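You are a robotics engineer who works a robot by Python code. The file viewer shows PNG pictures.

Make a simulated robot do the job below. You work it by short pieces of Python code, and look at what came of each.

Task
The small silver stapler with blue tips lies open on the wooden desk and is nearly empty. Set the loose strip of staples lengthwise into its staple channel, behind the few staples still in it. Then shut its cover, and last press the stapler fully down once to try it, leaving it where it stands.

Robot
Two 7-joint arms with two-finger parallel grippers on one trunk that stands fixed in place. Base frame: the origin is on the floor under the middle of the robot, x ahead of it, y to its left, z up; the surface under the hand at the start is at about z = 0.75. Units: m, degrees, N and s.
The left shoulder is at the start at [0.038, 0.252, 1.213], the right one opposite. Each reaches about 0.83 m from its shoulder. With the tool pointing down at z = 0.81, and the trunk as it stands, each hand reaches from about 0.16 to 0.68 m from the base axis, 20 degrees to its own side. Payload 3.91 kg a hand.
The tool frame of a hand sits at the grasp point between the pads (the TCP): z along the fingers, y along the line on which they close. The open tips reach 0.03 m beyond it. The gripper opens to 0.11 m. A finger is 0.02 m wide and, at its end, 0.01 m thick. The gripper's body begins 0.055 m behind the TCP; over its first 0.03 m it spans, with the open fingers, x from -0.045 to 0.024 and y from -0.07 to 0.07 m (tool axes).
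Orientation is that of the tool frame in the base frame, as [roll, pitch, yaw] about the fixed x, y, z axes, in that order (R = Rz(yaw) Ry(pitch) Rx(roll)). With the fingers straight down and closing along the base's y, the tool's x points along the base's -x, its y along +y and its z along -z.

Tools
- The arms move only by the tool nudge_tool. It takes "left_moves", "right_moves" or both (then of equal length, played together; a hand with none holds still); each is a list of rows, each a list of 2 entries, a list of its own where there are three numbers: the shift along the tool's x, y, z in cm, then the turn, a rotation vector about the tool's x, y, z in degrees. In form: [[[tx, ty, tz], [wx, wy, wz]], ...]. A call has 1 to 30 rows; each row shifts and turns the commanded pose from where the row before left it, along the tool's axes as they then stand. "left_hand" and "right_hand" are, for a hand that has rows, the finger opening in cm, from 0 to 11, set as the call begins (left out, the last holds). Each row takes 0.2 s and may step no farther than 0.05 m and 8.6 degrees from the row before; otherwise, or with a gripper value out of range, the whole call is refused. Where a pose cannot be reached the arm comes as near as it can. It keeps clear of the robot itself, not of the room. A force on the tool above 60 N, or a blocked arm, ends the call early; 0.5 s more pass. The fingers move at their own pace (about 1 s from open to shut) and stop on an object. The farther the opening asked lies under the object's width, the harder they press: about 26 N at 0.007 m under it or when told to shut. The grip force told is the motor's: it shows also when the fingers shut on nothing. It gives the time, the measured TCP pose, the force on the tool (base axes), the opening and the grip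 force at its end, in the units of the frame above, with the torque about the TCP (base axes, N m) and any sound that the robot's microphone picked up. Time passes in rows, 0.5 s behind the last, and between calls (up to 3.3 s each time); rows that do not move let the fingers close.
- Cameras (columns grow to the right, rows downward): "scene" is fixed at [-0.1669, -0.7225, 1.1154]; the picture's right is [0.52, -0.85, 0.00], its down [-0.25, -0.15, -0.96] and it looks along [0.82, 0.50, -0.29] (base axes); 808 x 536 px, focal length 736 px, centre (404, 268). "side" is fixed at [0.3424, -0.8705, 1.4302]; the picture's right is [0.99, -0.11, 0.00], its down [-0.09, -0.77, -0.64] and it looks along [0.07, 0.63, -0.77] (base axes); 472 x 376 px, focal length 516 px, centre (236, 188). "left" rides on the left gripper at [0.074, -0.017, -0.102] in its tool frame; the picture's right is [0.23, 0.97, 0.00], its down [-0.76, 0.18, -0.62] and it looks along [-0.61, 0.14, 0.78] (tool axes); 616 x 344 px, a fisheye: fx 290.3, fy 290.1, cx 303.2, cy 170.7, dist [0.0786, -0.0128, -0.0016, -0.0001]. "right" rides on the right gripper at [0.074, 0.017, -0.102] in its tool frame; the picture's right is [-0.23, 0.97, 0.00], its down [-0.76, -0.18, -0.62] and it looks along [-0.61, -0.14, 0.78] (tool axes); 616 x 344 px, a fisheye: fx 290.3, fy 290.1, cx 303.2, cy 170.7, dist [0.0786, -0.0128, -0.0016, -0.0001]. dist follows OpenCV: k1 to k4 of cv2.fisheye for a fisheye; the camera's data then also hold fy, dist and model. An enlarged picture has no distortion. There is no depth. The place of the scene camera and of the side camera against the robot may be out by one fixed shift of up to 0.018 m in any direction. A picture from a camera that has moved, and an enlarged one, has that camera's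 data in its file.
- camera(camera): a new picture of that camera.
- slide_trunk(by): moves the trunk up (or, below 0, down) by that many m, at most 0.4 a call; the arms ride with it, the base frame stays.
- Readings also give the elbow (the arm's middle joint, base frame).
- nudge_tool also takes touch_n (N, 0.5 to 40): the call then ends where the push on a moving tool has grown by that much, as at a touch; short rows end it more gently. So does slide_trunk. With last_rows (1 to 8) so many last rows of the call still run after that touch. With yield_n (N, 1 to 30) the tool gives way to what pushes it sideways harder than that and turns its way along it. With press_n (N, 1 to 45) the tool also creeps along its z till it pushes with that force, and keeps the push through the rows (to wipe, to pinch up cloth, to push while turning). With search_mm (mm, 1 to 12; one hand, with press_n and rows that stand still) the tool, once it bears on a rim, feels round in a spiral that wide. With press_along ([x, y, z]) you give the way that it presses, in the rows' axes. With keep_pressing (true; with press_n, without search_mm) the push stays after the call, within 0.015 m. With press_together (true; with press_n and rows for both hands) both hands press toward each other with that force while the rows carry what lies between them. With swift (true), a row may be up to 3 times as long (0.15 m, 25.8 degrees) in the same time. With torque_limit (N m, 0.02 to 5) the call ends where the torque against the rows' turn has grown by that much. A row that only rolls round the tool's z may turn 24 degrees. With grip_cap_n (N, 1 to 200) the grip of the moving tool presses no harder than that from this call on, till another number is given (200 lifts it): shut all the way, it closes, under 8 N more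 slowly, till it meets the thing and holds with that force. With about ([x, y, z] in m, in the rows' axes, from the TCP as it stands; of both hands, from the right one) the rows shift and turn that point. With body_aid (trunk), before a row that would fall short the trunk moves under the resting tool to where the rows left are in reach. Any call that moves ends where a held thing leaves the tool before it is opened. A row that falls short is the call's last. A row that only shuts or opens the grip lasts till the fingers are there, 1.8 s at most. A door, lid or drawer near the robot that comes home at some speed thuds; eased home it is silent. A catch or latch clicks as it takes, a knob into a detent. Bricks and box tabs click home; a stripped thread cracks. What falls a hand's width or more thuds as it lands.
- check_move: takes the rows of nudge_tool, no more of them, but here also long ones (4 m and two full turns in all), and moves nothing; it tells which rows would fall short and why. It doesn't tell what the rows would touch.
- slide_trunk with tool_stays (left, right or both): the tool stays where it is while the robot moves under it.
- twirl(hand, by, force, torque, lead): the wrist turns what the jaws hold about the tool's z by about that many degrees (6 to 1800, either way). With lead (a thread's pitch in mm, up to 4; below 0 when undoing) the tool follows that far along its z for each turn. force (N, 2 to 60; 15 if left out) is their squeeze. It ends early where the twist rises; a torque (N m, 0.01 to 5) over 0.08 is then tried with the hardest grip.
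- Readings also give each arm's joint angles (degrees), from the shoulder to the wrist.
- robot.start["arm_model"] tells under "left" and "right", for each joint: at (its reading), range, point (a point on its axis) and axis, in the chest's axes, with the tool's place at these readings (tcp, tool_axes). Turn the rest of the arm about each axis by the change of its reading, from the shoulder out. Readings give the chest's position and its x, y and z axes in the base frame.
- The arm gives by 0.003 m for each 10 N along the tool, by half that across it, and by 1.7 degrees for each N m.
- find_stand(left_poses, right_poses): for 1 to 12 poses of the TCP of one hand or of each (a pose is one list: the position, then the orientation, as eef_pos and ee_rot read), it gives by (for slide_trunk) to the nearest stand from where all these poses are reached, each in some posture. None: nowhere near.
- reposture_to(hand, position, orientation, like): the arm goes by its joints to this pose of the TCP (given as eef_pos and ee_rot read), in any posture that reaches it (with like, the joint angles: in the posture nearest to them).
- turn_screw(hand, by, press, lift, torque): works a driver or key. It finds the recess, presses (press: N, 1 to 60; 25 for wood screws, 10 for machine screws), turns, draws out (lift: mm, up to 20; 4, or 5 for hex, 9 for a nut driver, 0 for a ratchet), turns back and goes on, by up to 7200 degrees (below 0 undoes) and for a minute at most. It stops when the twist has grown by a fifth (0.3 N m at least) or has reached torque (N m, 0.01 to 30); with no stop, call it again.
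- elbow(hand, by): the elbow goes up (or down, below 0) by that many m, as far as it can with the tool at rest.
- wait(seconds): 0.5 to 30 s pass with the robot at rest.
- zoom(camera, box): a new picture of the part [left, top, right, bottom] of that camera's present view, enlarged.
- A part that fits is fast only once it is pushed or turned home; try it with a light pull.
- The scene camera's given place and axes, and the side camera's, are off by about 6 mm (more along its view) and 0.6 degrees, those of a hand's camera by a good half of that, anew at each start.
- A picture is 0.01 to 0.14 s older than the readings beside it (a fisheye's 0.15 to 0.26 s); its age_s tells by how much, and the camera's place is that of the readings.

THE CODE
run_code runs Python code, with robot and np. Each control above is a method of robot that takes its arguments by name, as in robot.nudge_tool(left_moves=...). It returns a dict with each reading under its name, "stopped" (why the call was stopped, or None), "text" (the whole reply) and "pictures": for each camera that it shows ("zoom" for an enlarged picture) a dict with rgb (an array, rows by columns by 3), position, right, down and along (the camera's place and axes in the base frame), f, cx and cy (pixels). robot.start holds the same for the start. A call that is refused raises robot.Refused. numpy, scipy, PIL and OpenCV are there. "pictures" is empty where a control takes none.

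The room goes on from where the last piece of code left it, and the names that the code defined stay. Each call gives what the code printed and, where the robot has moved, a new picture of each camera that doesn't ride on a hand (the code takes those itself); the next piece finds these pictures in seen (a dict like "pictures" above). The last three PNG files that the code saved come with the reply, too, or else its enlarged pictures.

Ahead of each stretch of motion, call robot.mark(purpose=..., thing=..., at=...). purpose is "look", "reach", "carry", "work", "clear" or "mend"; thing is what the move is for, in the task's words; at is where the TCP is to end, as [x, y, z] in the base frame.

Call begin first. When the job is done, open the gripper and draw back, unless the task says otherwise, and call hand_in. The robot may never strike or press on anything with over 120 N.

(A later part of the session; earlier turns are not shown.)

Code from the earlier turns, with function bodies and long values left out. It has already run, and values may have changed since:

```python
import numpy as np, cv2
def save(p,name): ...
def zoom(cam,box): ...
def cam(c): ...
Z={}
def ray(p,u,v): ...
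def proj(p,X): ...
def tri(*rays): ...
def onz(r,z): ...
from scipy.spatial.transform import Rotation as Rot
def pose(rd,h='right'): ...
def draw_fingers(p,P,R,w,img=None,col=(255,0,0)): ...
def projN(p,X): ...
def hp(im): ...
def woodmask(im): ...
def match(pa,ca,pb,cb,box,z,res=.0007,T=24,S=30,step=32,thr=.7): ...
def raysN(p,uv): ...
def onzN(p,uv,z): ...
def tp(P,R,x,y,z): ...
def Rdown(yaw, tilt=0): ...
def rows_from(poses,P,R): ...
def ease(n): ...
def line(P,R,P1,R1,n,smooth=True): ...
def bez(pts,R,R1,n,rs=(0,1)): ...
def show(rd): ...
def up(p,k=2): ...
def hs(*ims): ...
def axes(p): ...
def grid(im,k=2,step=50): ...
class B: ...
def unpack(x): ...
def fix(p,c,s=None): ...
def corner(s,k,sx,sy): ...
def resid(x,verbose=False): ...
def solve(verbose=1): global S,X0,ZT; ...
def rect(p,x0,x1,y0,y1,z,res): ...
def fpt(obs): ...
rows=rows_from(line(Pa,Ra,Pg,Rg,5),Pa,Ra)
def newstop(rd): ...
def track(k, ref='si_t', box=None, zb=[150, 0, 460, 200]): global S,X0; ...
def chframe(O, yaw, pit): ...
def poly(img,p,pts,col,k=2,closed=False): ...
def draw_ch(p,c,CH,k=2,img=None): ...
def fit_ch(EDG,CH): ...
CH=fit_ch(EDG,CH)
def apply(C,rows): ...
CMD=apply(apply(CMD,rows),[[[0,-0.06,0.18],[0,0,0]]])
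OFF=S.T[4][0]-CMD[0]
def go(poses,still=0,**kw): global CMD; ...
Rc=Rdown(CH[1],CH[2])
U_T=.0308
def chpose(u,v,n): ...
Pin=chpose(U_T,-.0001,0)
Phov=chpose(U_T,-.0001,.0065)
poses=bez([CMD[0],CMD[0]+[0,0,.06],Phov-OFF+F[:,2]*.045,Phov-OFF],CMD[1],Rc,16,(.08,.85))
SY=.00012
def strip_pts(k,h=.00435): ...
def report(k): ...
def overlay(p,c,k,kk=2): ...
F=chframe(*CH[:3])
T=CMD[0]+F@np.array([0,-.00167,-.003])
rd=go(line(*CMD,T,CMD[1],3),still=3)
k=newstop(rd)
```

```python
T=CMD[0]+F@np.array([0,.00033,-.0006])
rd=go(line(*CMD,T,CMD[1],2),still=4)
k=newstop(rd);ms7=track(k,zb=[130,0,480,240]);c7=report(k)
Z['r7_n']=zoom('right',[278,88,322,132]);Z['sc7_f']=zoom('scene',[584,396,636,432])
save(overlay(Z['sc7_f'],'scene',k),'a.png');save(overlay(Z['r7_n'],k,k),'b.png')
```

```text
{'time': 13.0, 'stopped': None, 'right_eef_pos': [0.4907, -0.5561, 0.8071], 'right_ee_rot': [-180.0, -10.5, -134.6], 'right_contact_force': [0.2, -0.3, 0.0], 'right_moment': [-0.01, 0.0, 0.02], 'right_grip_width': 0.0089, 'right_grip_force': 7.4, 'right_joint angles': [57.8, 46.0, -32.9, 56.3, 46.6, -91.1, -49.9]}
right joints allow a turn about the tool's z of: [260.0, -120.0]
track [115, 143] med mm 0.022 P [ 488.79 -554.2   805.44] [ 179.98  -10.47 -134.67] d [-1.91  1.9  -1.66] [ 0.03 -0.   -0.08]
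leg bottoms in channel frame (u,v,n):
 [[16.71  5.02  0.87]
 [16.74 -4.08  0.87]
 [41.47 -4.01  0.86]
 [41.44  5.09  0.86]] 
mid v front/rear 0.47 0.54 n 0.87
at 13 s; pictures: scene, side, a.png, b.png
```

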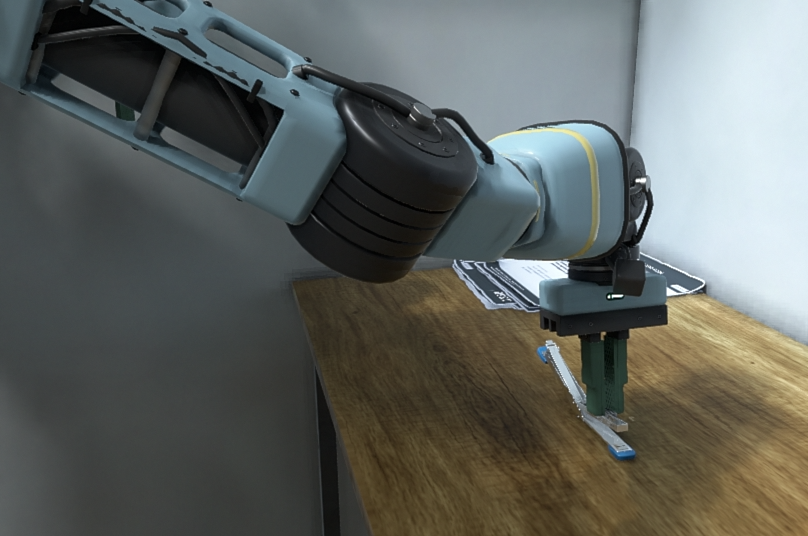

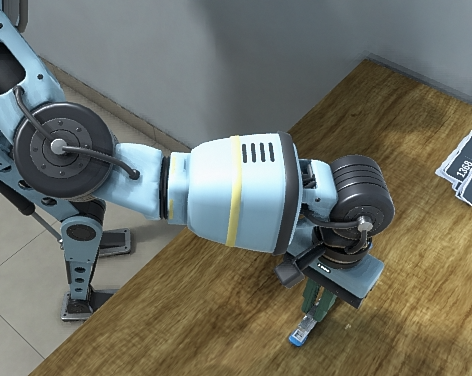

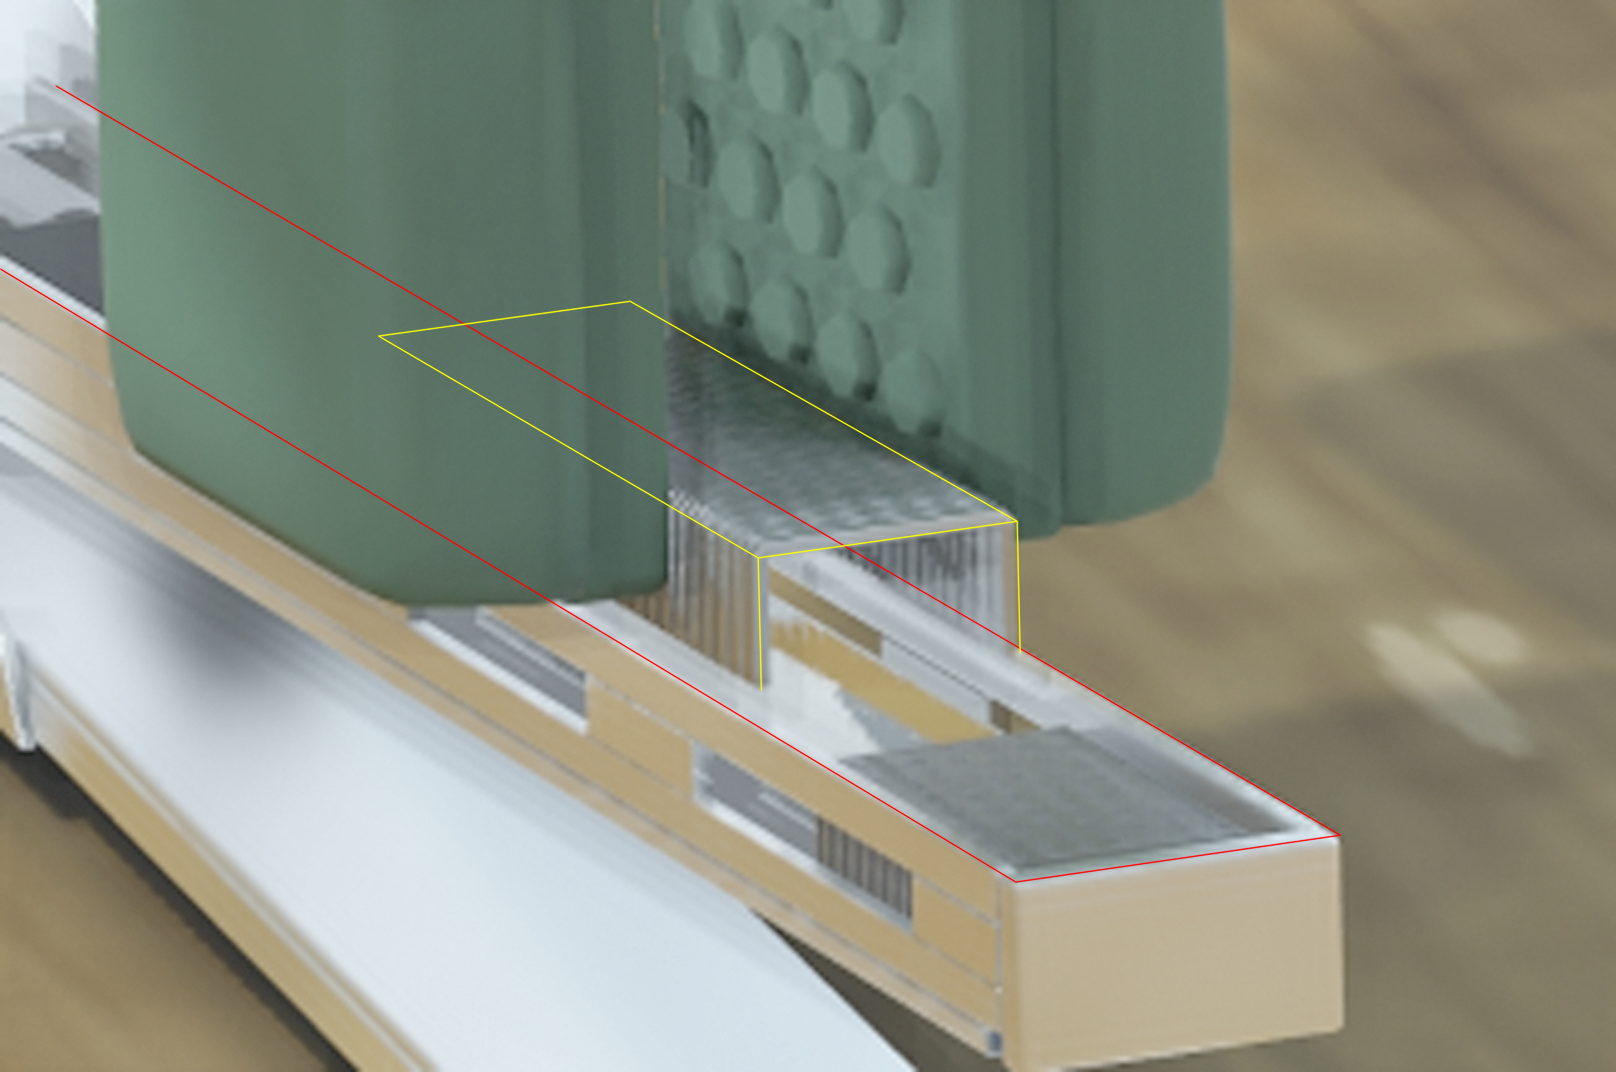

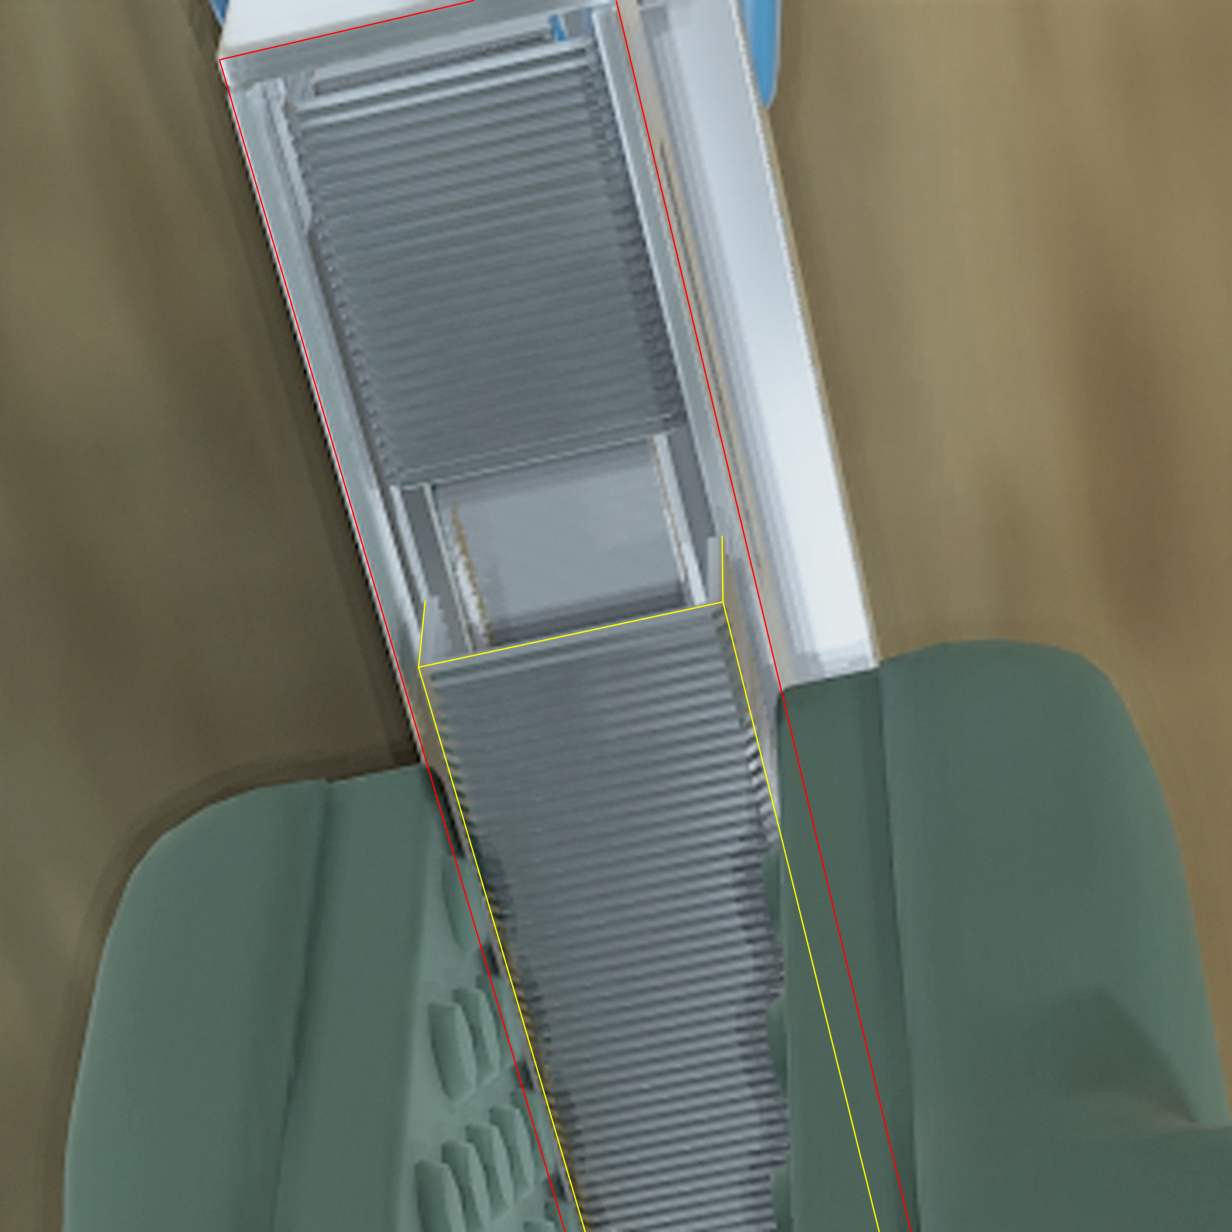

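```python
for i in range(2):
    rd=robot.wait(seconds=0.8);print(rd['time'],rd['right_eef_pos'],rd['right_joint angles'],rd['chest position'])
    k=newstop(rd);track(k,zb=[130,0,480,240]);c=report(k)
```

```text
13.8 [0.4908, -0.556, 0.8071] [57.8, 46.0, -32.9, 56.3, 46.6, -91.1, -49.9] [0.0202, -0.0004, 1.2162]
track [115, 143] med mm 0.024 P [ 488.88 -554.11  805.49] [ 179.98  -10.46 -134.67] d [-1.92  1.89 -1.61] [ 0.04 -0.01 -0.07]
leg bottoms in channel frame (u,v,n):
 [[16.83  5.02  0.94]
 [16.86 -4.08  0.95]
 [41.59 -4.01  0.94]
 [41.56  5.09  0.94]] 
mid v front/rear 0.47 0.54 n 0.94
14.6 [0.4907, -0.556, 0.807] [57.8, 46.0, -32.9, 56.3, 46.6, -91.1, -49.9] [0.0202, -0.0004, 1.2162]
track [111, 139] med mm 0.024 P [ 488.86 -554.11  805.47] [ 179.98  -10.47 -134.67] d [-1.84  1.89 -1.53] [ 0.04 -0.01 -0.07]
leg bottoms in channel frame (u,v,n):
 [[16.82  5.03  0.92]
 [16.85 -4.07  0.92]
 [41.58 -4.    0.91]
 [41.55  5.1   0.91]] 
mid v front/rear 0.48 0.55 n 0.92
at 15 s; pictures: scene, side, 084_zoom.png, 087_zoom.png
```

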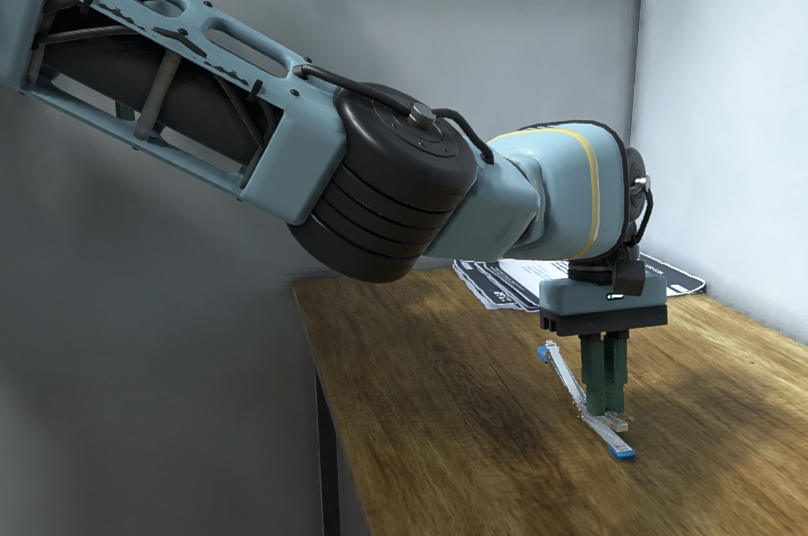

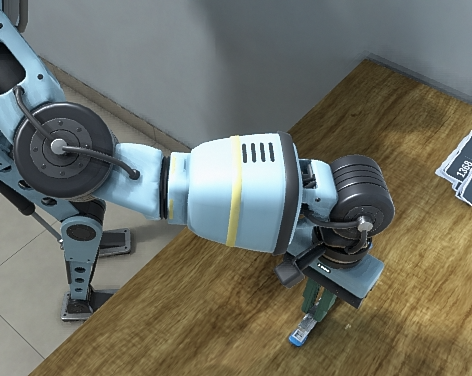

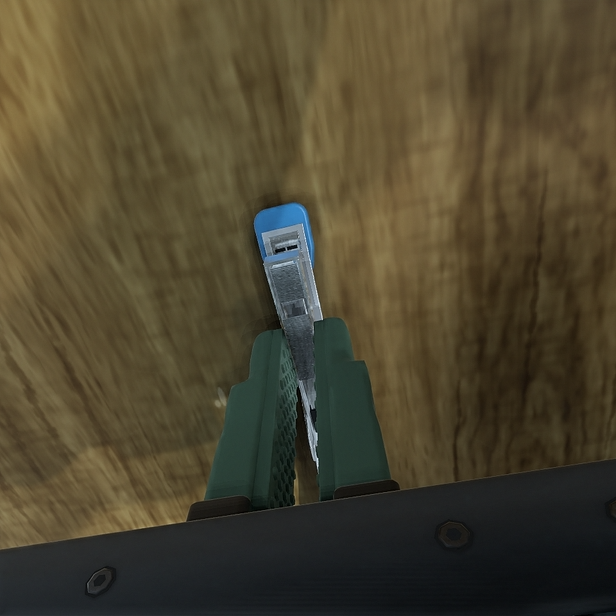

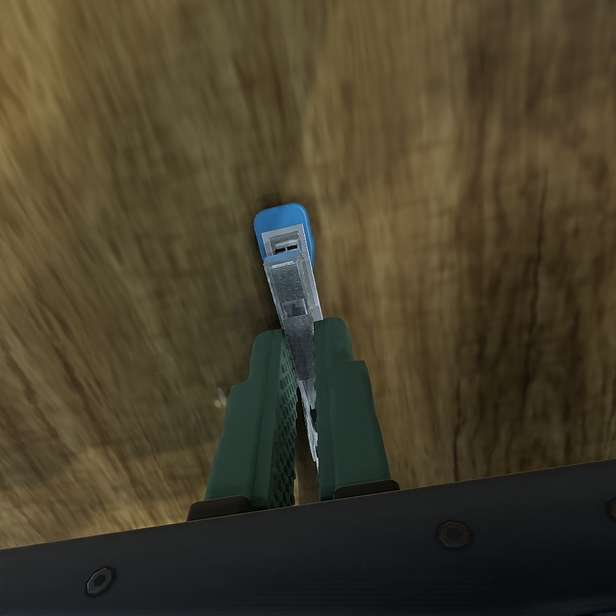

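```python
T=CMD[0]+F@np.array([0,-.0005,-.0005])
rd=go(line(*CMD,T,CMD[1],3),still=5)
k=newstop(rd);track(k,zb=[130,0,480,240]);c=report(k)
Z['r10_n']=zoom('right',[278,88,322,132]);Z['sc10_f']=zoom('scene',[584,396,636,432])
save(overlay(Z['sc10_f'],'scene',k),'a.png');save(overlay(Z['r10_n'],k,k),'b.png')
```

```text
{'time': 16.3, 'stopped': None, 'right_eef_pos': [0.4906, -0.5549, 0.8052], 'right_ee_rot': [-180.0, -10.5, -134.6], 'right_contact_force': [0.1, -0.5, 0.4], 'right_moment': [0.01, -0.02, 0.01], 'right_grip_width': 0.0089, 'right_grip_force': 7.5, 'right_joint angles': [58.0, 45.9, -33.0, 55.8, 46.5, -90.9, -50.2]}
right joints allow a turn about the tool's z of: [260.0, -120.0]
track [113, 141] med mm 0.024 P [ 489.37 -554.98  804.6 ] [ 180.    -10.47 -134.66] d [-1.23 -0.08 -0.6 ] [ 0.02 -0.02 -0.06]
leg bottoms in channel frame (u,v,n):
 [[16.73  4.04  0.02]
 [16.75 -5.06  0.02]
 [41.48 -4.99  0.01]
 [41.46  4.11  0.01]] 
mid v front/rear -0.51 -0.44 n 0.02
at 16 s; pictures: scene, side, a.png, b.png
```

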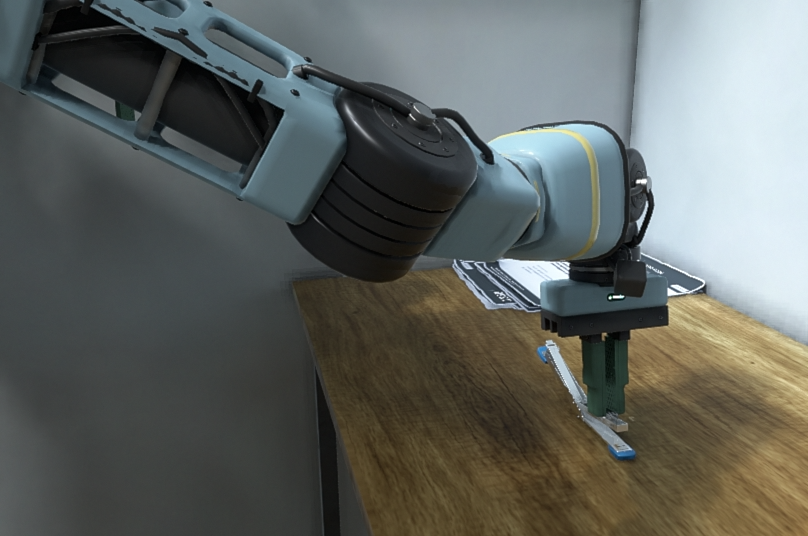

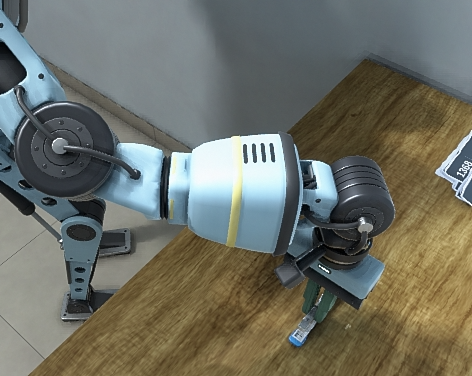

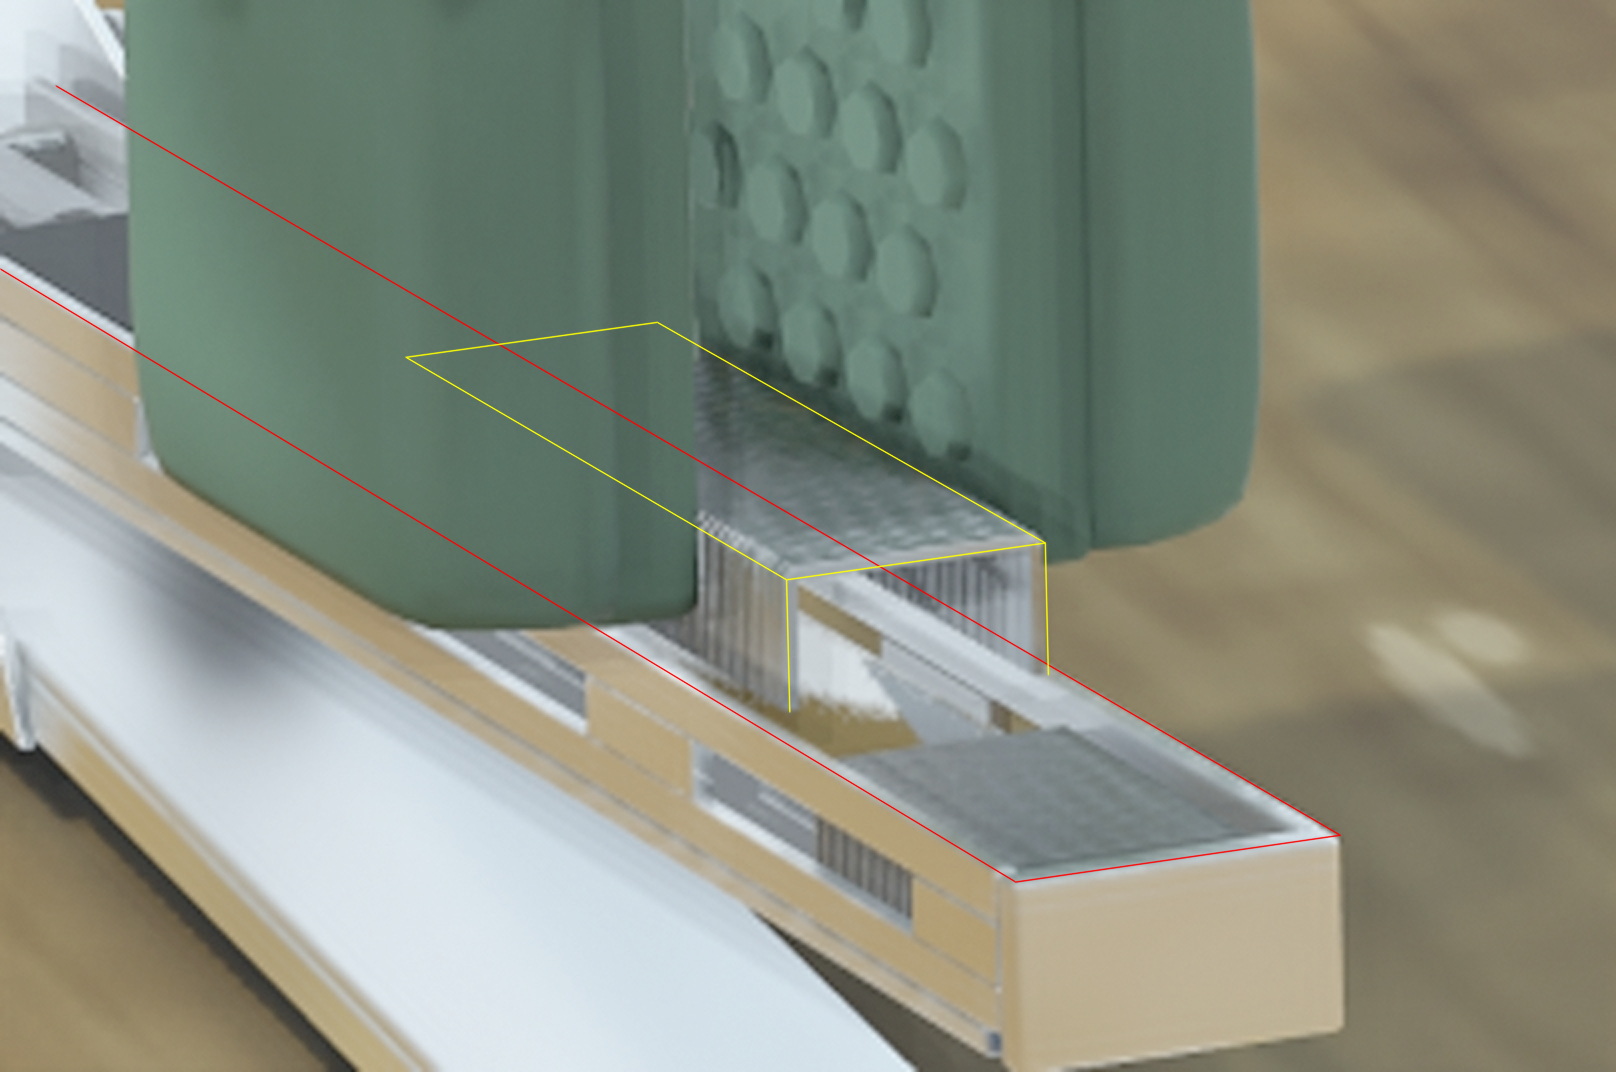

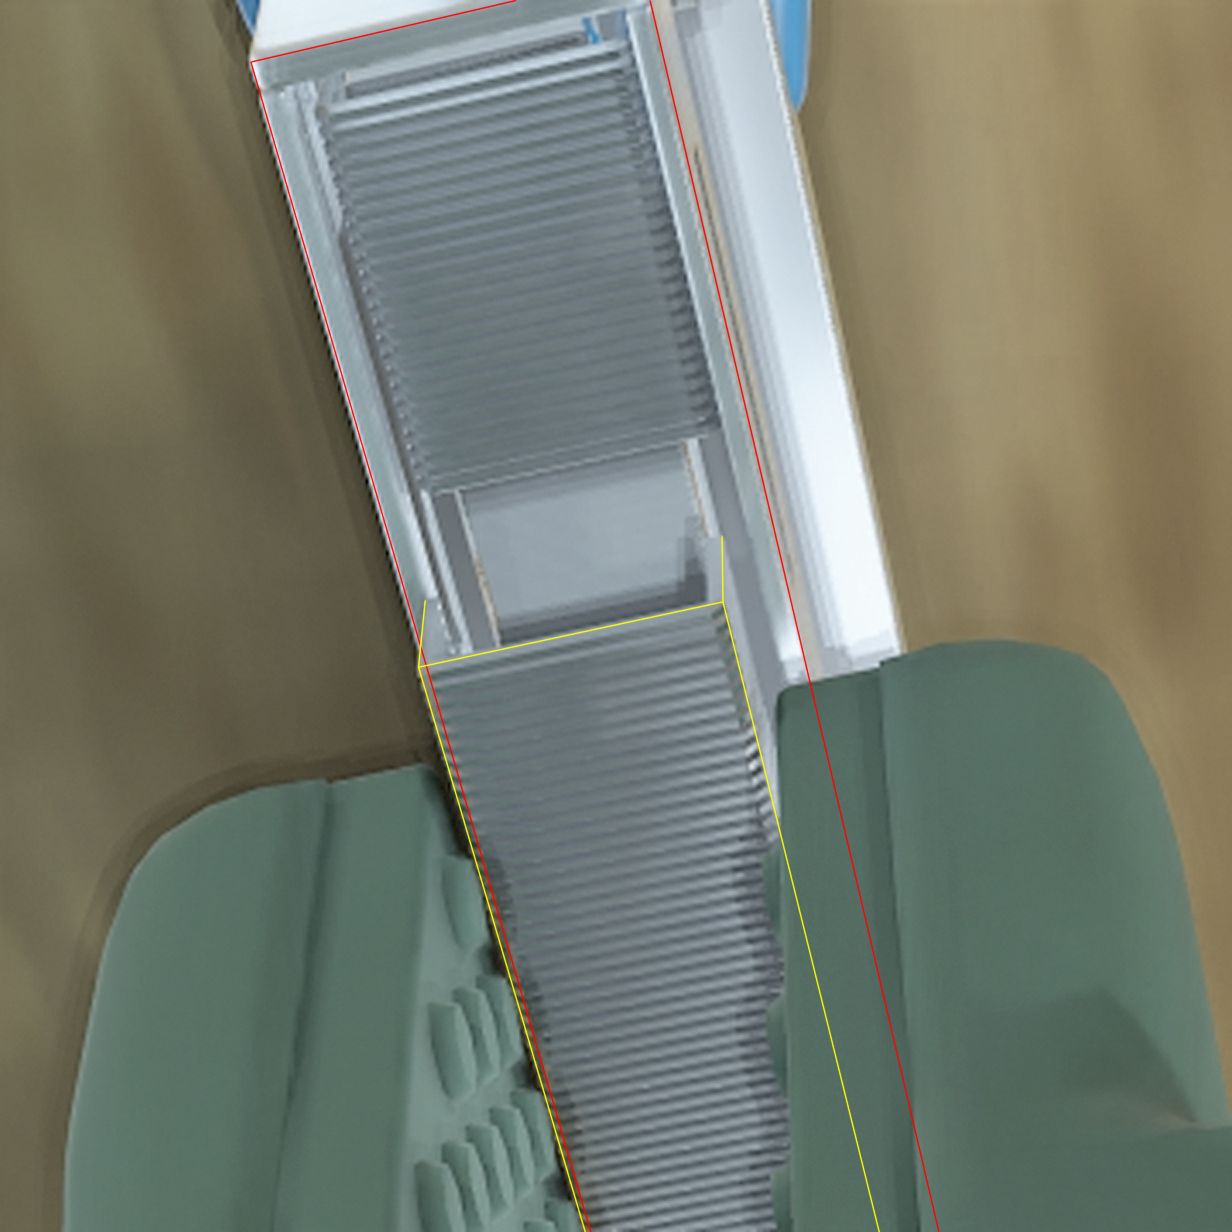

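```python
ps=[(CMD[0]+F@np.array([0,v,n])/1000,CMD[1]) for v,n in ((.22,-.25),(.4,-.55),(.42,-.9),(.42,-1.3))]
rd=go(ps,still=4)
k=newstop(rd);track(k,zb=[130,0,480,240]);c=report(k)
Z['r11_n']=zoom('right',[278,88,322,132]);Z['sc11_f']=zoom('scene',[584,396,636,432])
save(overlay(Z['sc11_f'],'scene',k),'a.png');save(overlay(Z['r11_n'],k,k),'b.png');save(grid(Z['sc11_f']),'c.png')
```

```text
{'time': 18.0, 'stopped': None, 'right_eef_pos': [0.4905, -0.5549, 0.8047], 'right_ee_rot': [-180.0, -10.5, -134.6], 'right_contact_force': [-0.5, 0.2, 1.8], 'right_moment': [-0.04, -0.05, -0.01], 'right_grip_width': 0.0089, 'right_grip_force': 8.0, 'right_joint angles': [58.0, 45.8, -33.0, 55.7, 46.5, -90.8, -50.2]}
right joints allow a turn about the tool's z of: [260.0, -120.0]
track [112, 141] med mm 0.025 P [ 489.33 -555.03  804.17] [-179.98  -10.47 -134.67] d [-1.17 -0.13 -0.53] [ 0.01 -0.04 -0.07]
leg bottoms in channel frame (u,v,n):
 [[16.74  4.03 -0.42]
 [16.77 -5.07 -0.41]
 [41.5  -5.01 -0.42]
 [41.47  4.09 -0.42]] 
mid v front/rear -0.52 -0.46 n -0.42
at 18 s; pictures: scene, side, a.png, b.png, c.png
```

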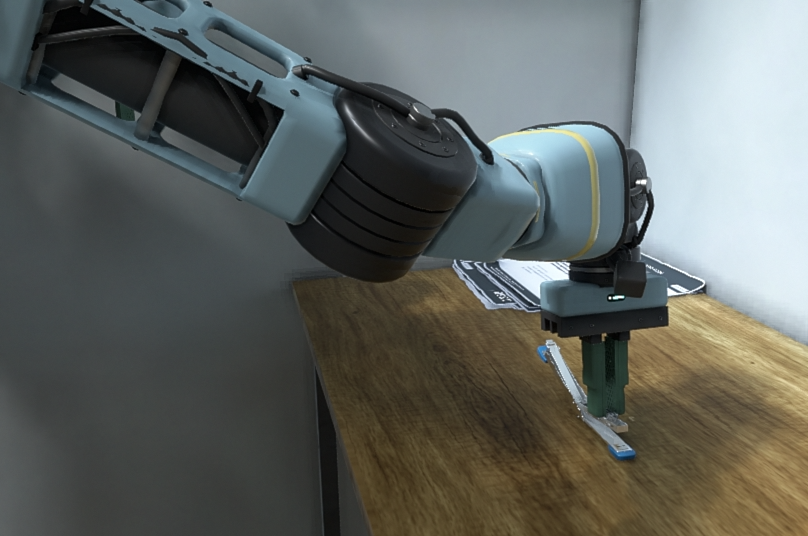

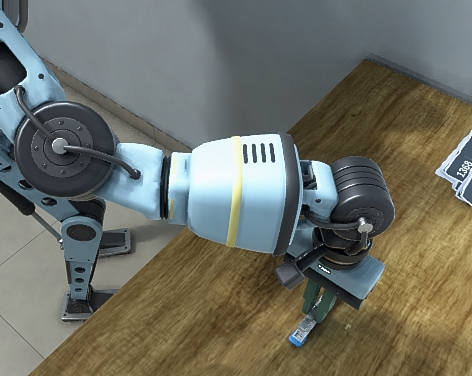

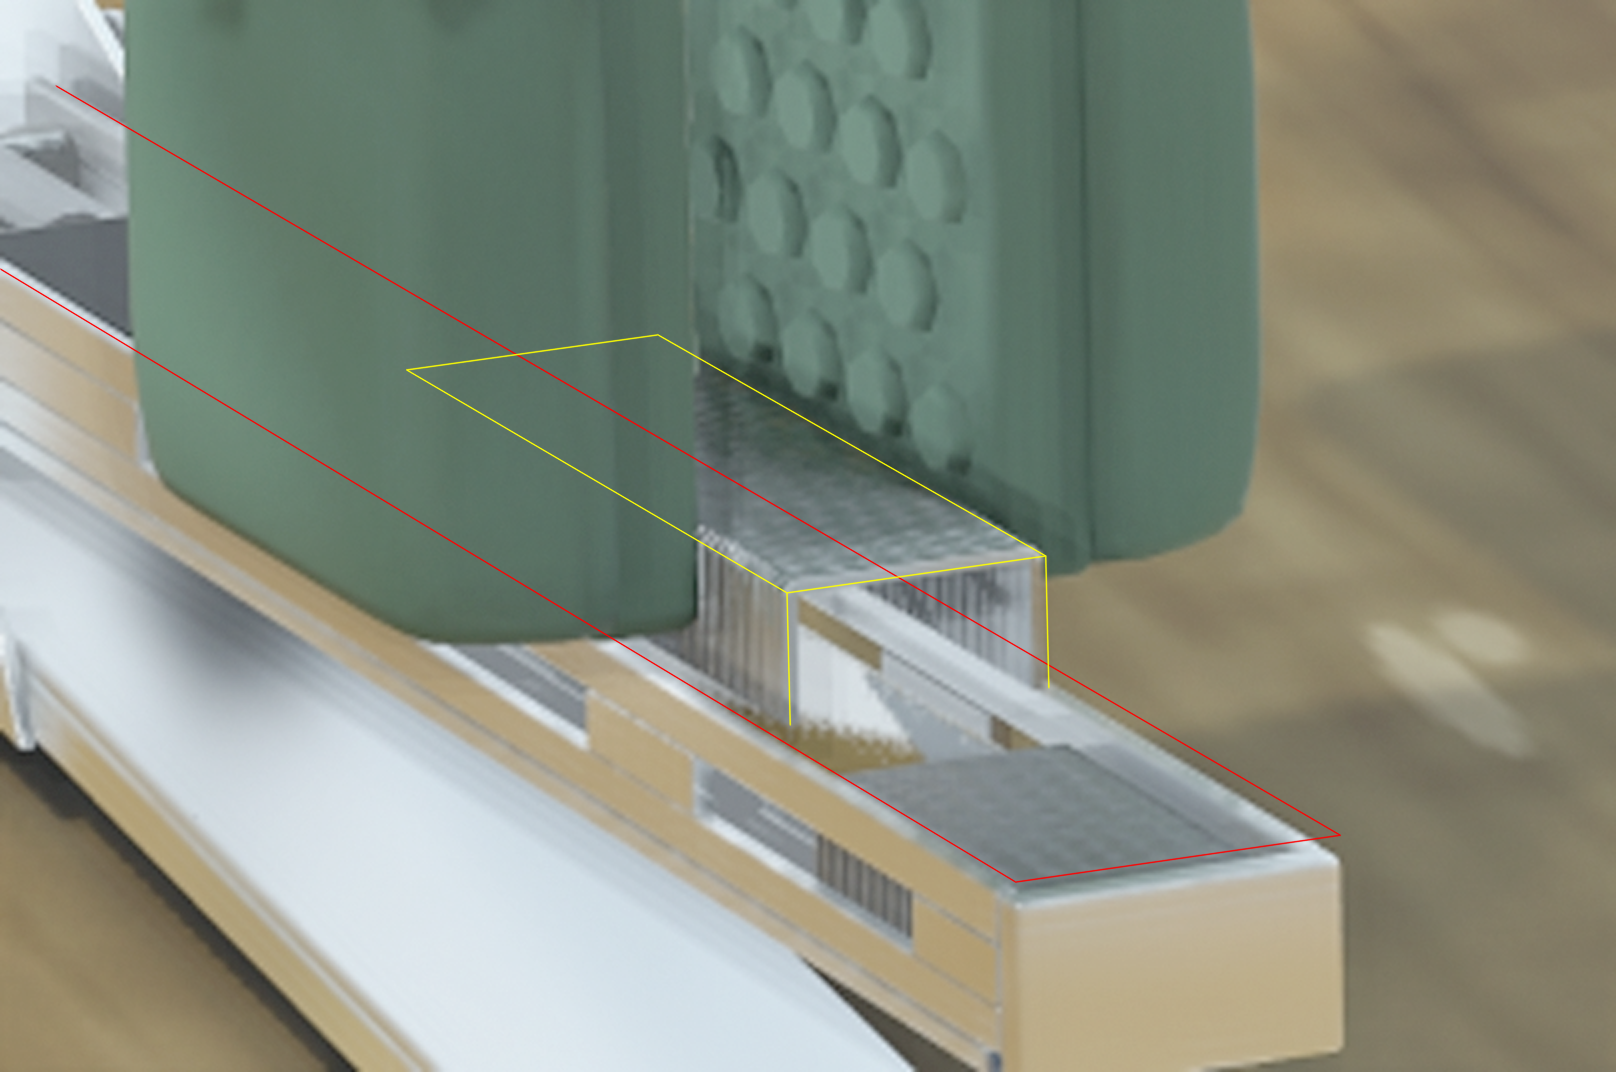

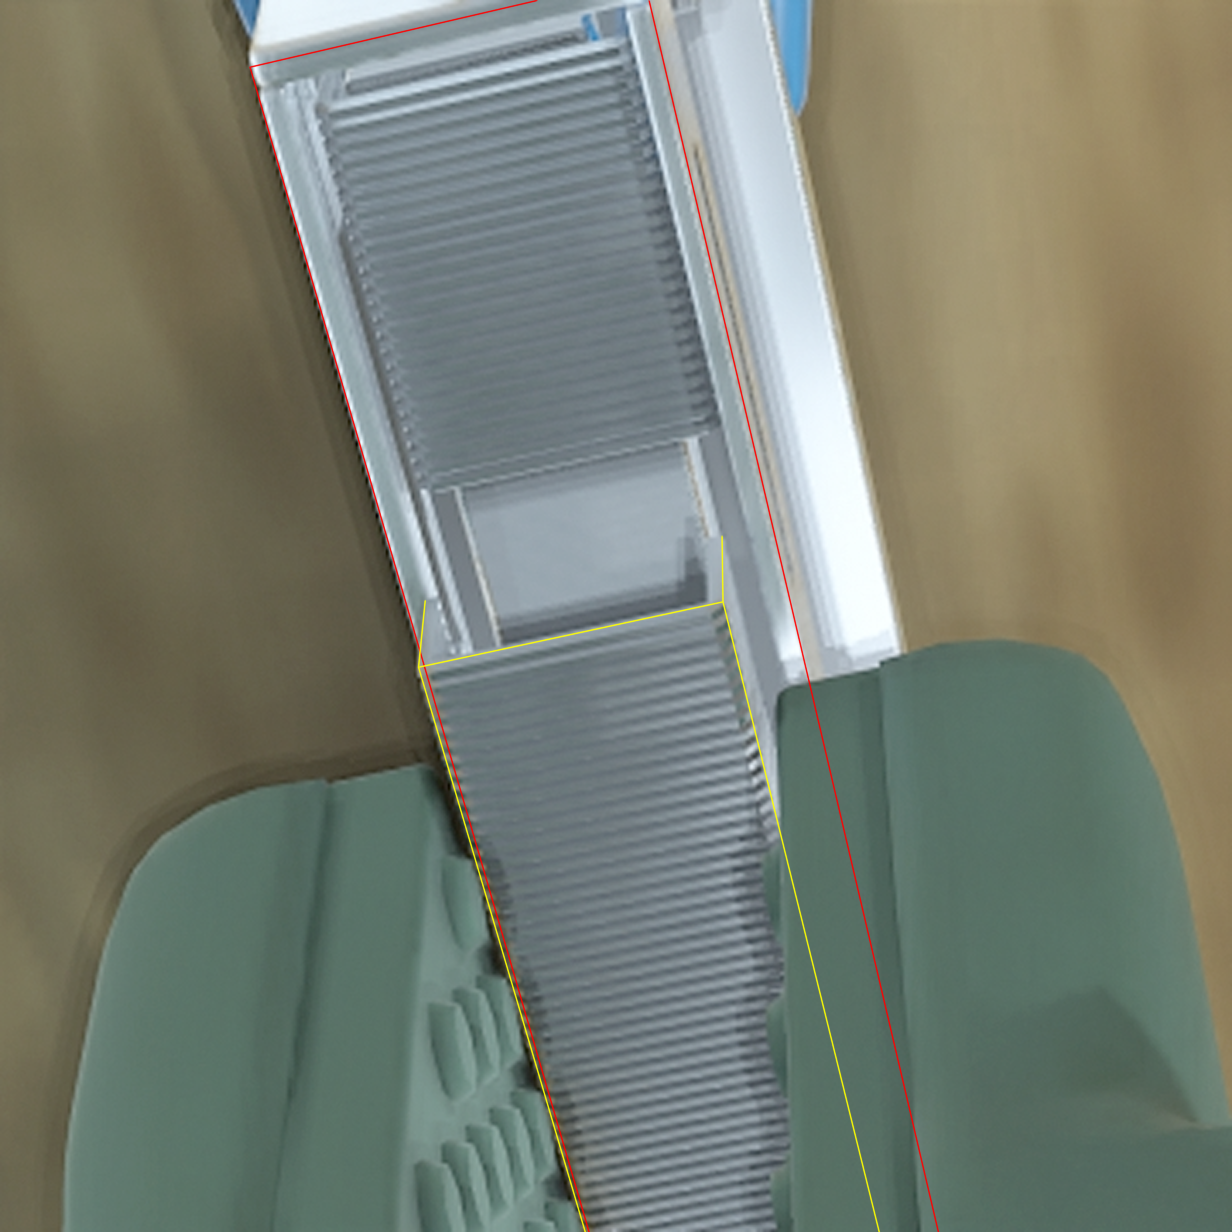

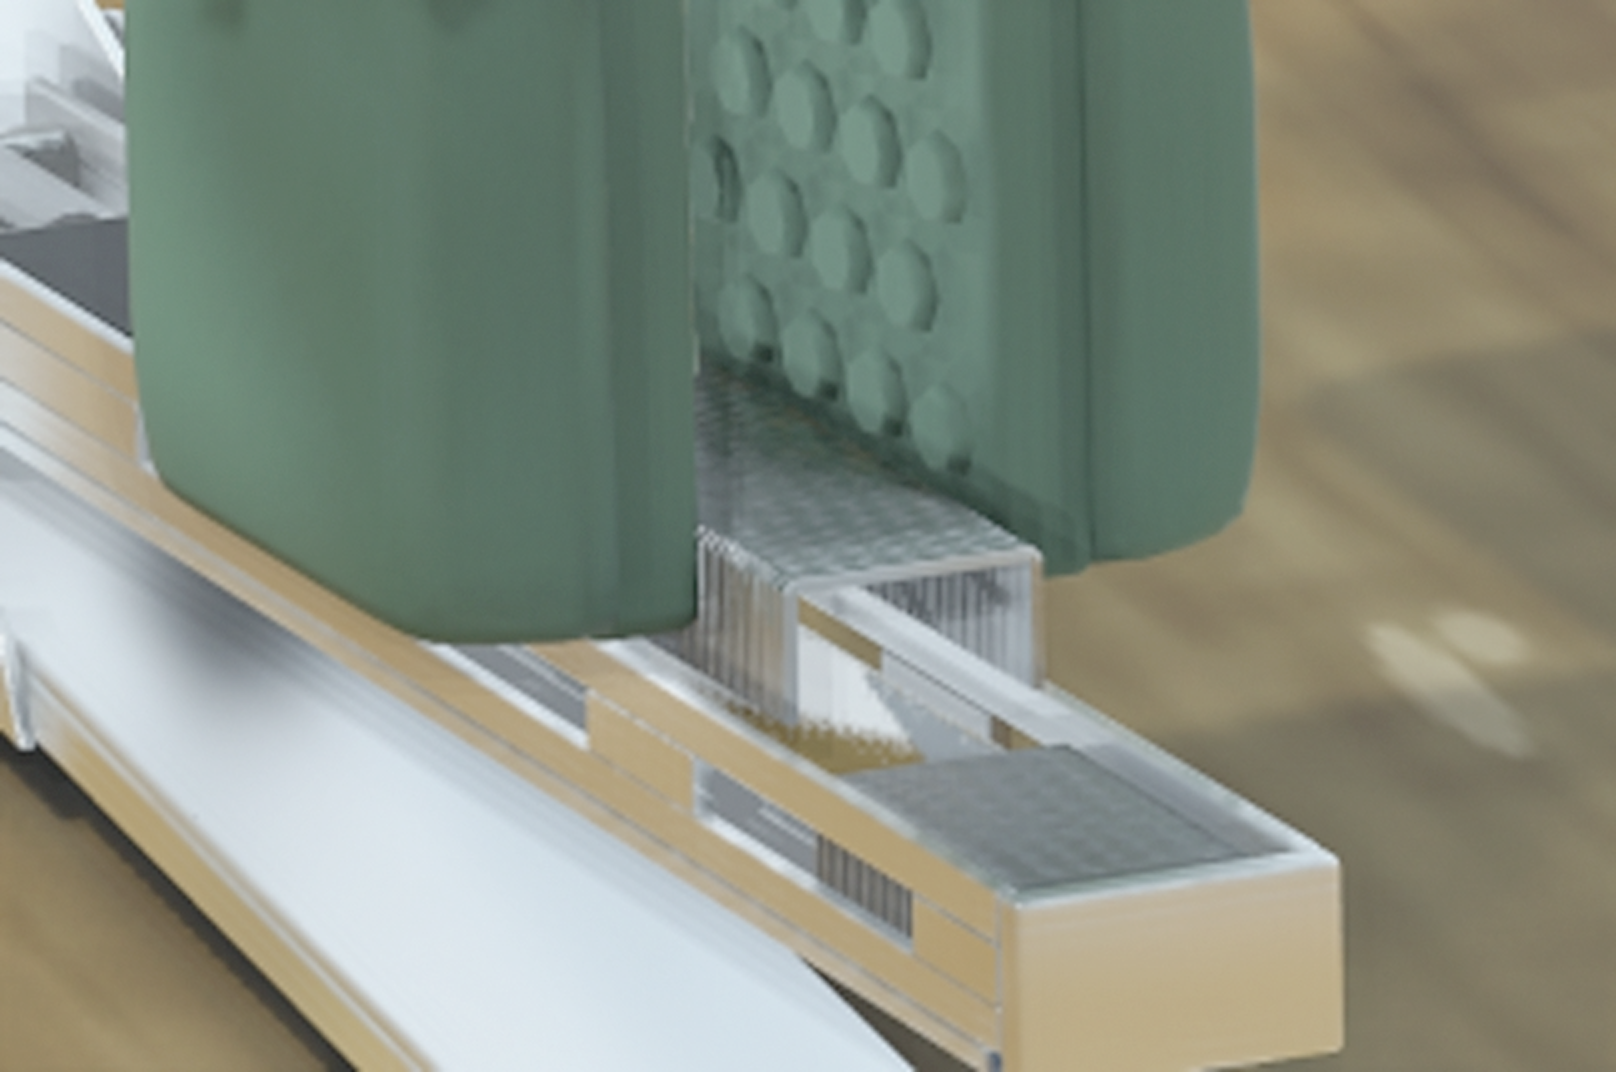

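```python
ps=[(CMD[0]+F@np.array([0,v,n])/1000,CMD[1]) for v,n in ((.1,.3),(.2,.6))]
rd=go(ps,still=4)
k=newstop(rd);track(k,zb=[130,0,480,240]);c=report(k)
Z['r12_n']=zoom('right',[278,88,322,132]);Z['sc12_f']=zoom('scene',[584,396,636,432])
save(overlay(Z['sc12_f'],'scene',k),'a.png');save(overlay(Z['r12_n'],k,k),'b.png')
```

```text
{'time': 19.3, 'stopped': None, 'right_eef_pos': [0.4906, -0.5548, 0.8047], 'right_ee_rot': [-180.0, -10.5, -134.6], 'right_contact_force': [-0.5, -0.4, 1.1], 'right_moment': [0.0, 0.02, 0.0], 'right_grip_width': 0.0089, 'right_grip_force': 7.8, 'right_joint angles': [58.0, 45.8, -33.0, 55.7, 46.5, -90.8, -50.2]}
right joints allow a turn about the tool's z of: [260.0, -120.0]
track [112, 139] med mm 0.024 P [ 489.37 -554.93  804.12] [-179.99  -10.45 -134.67] d [-1.23 -0.13 -0.58] [ 0.02 -0.04 -0.06]
leg bottoms in channel frame (u,v,n):
 [[16.85  4.07 -0.46]
 [16.88 -5.03 -0.45]
 [41.61 -4.96 -0.45]
 [41.58  4.14 -0.46]] 
mid v front/rear -0.48 -0.41 n -0.45
at 19 s; pictures: scene, side, a.png, b.png
```

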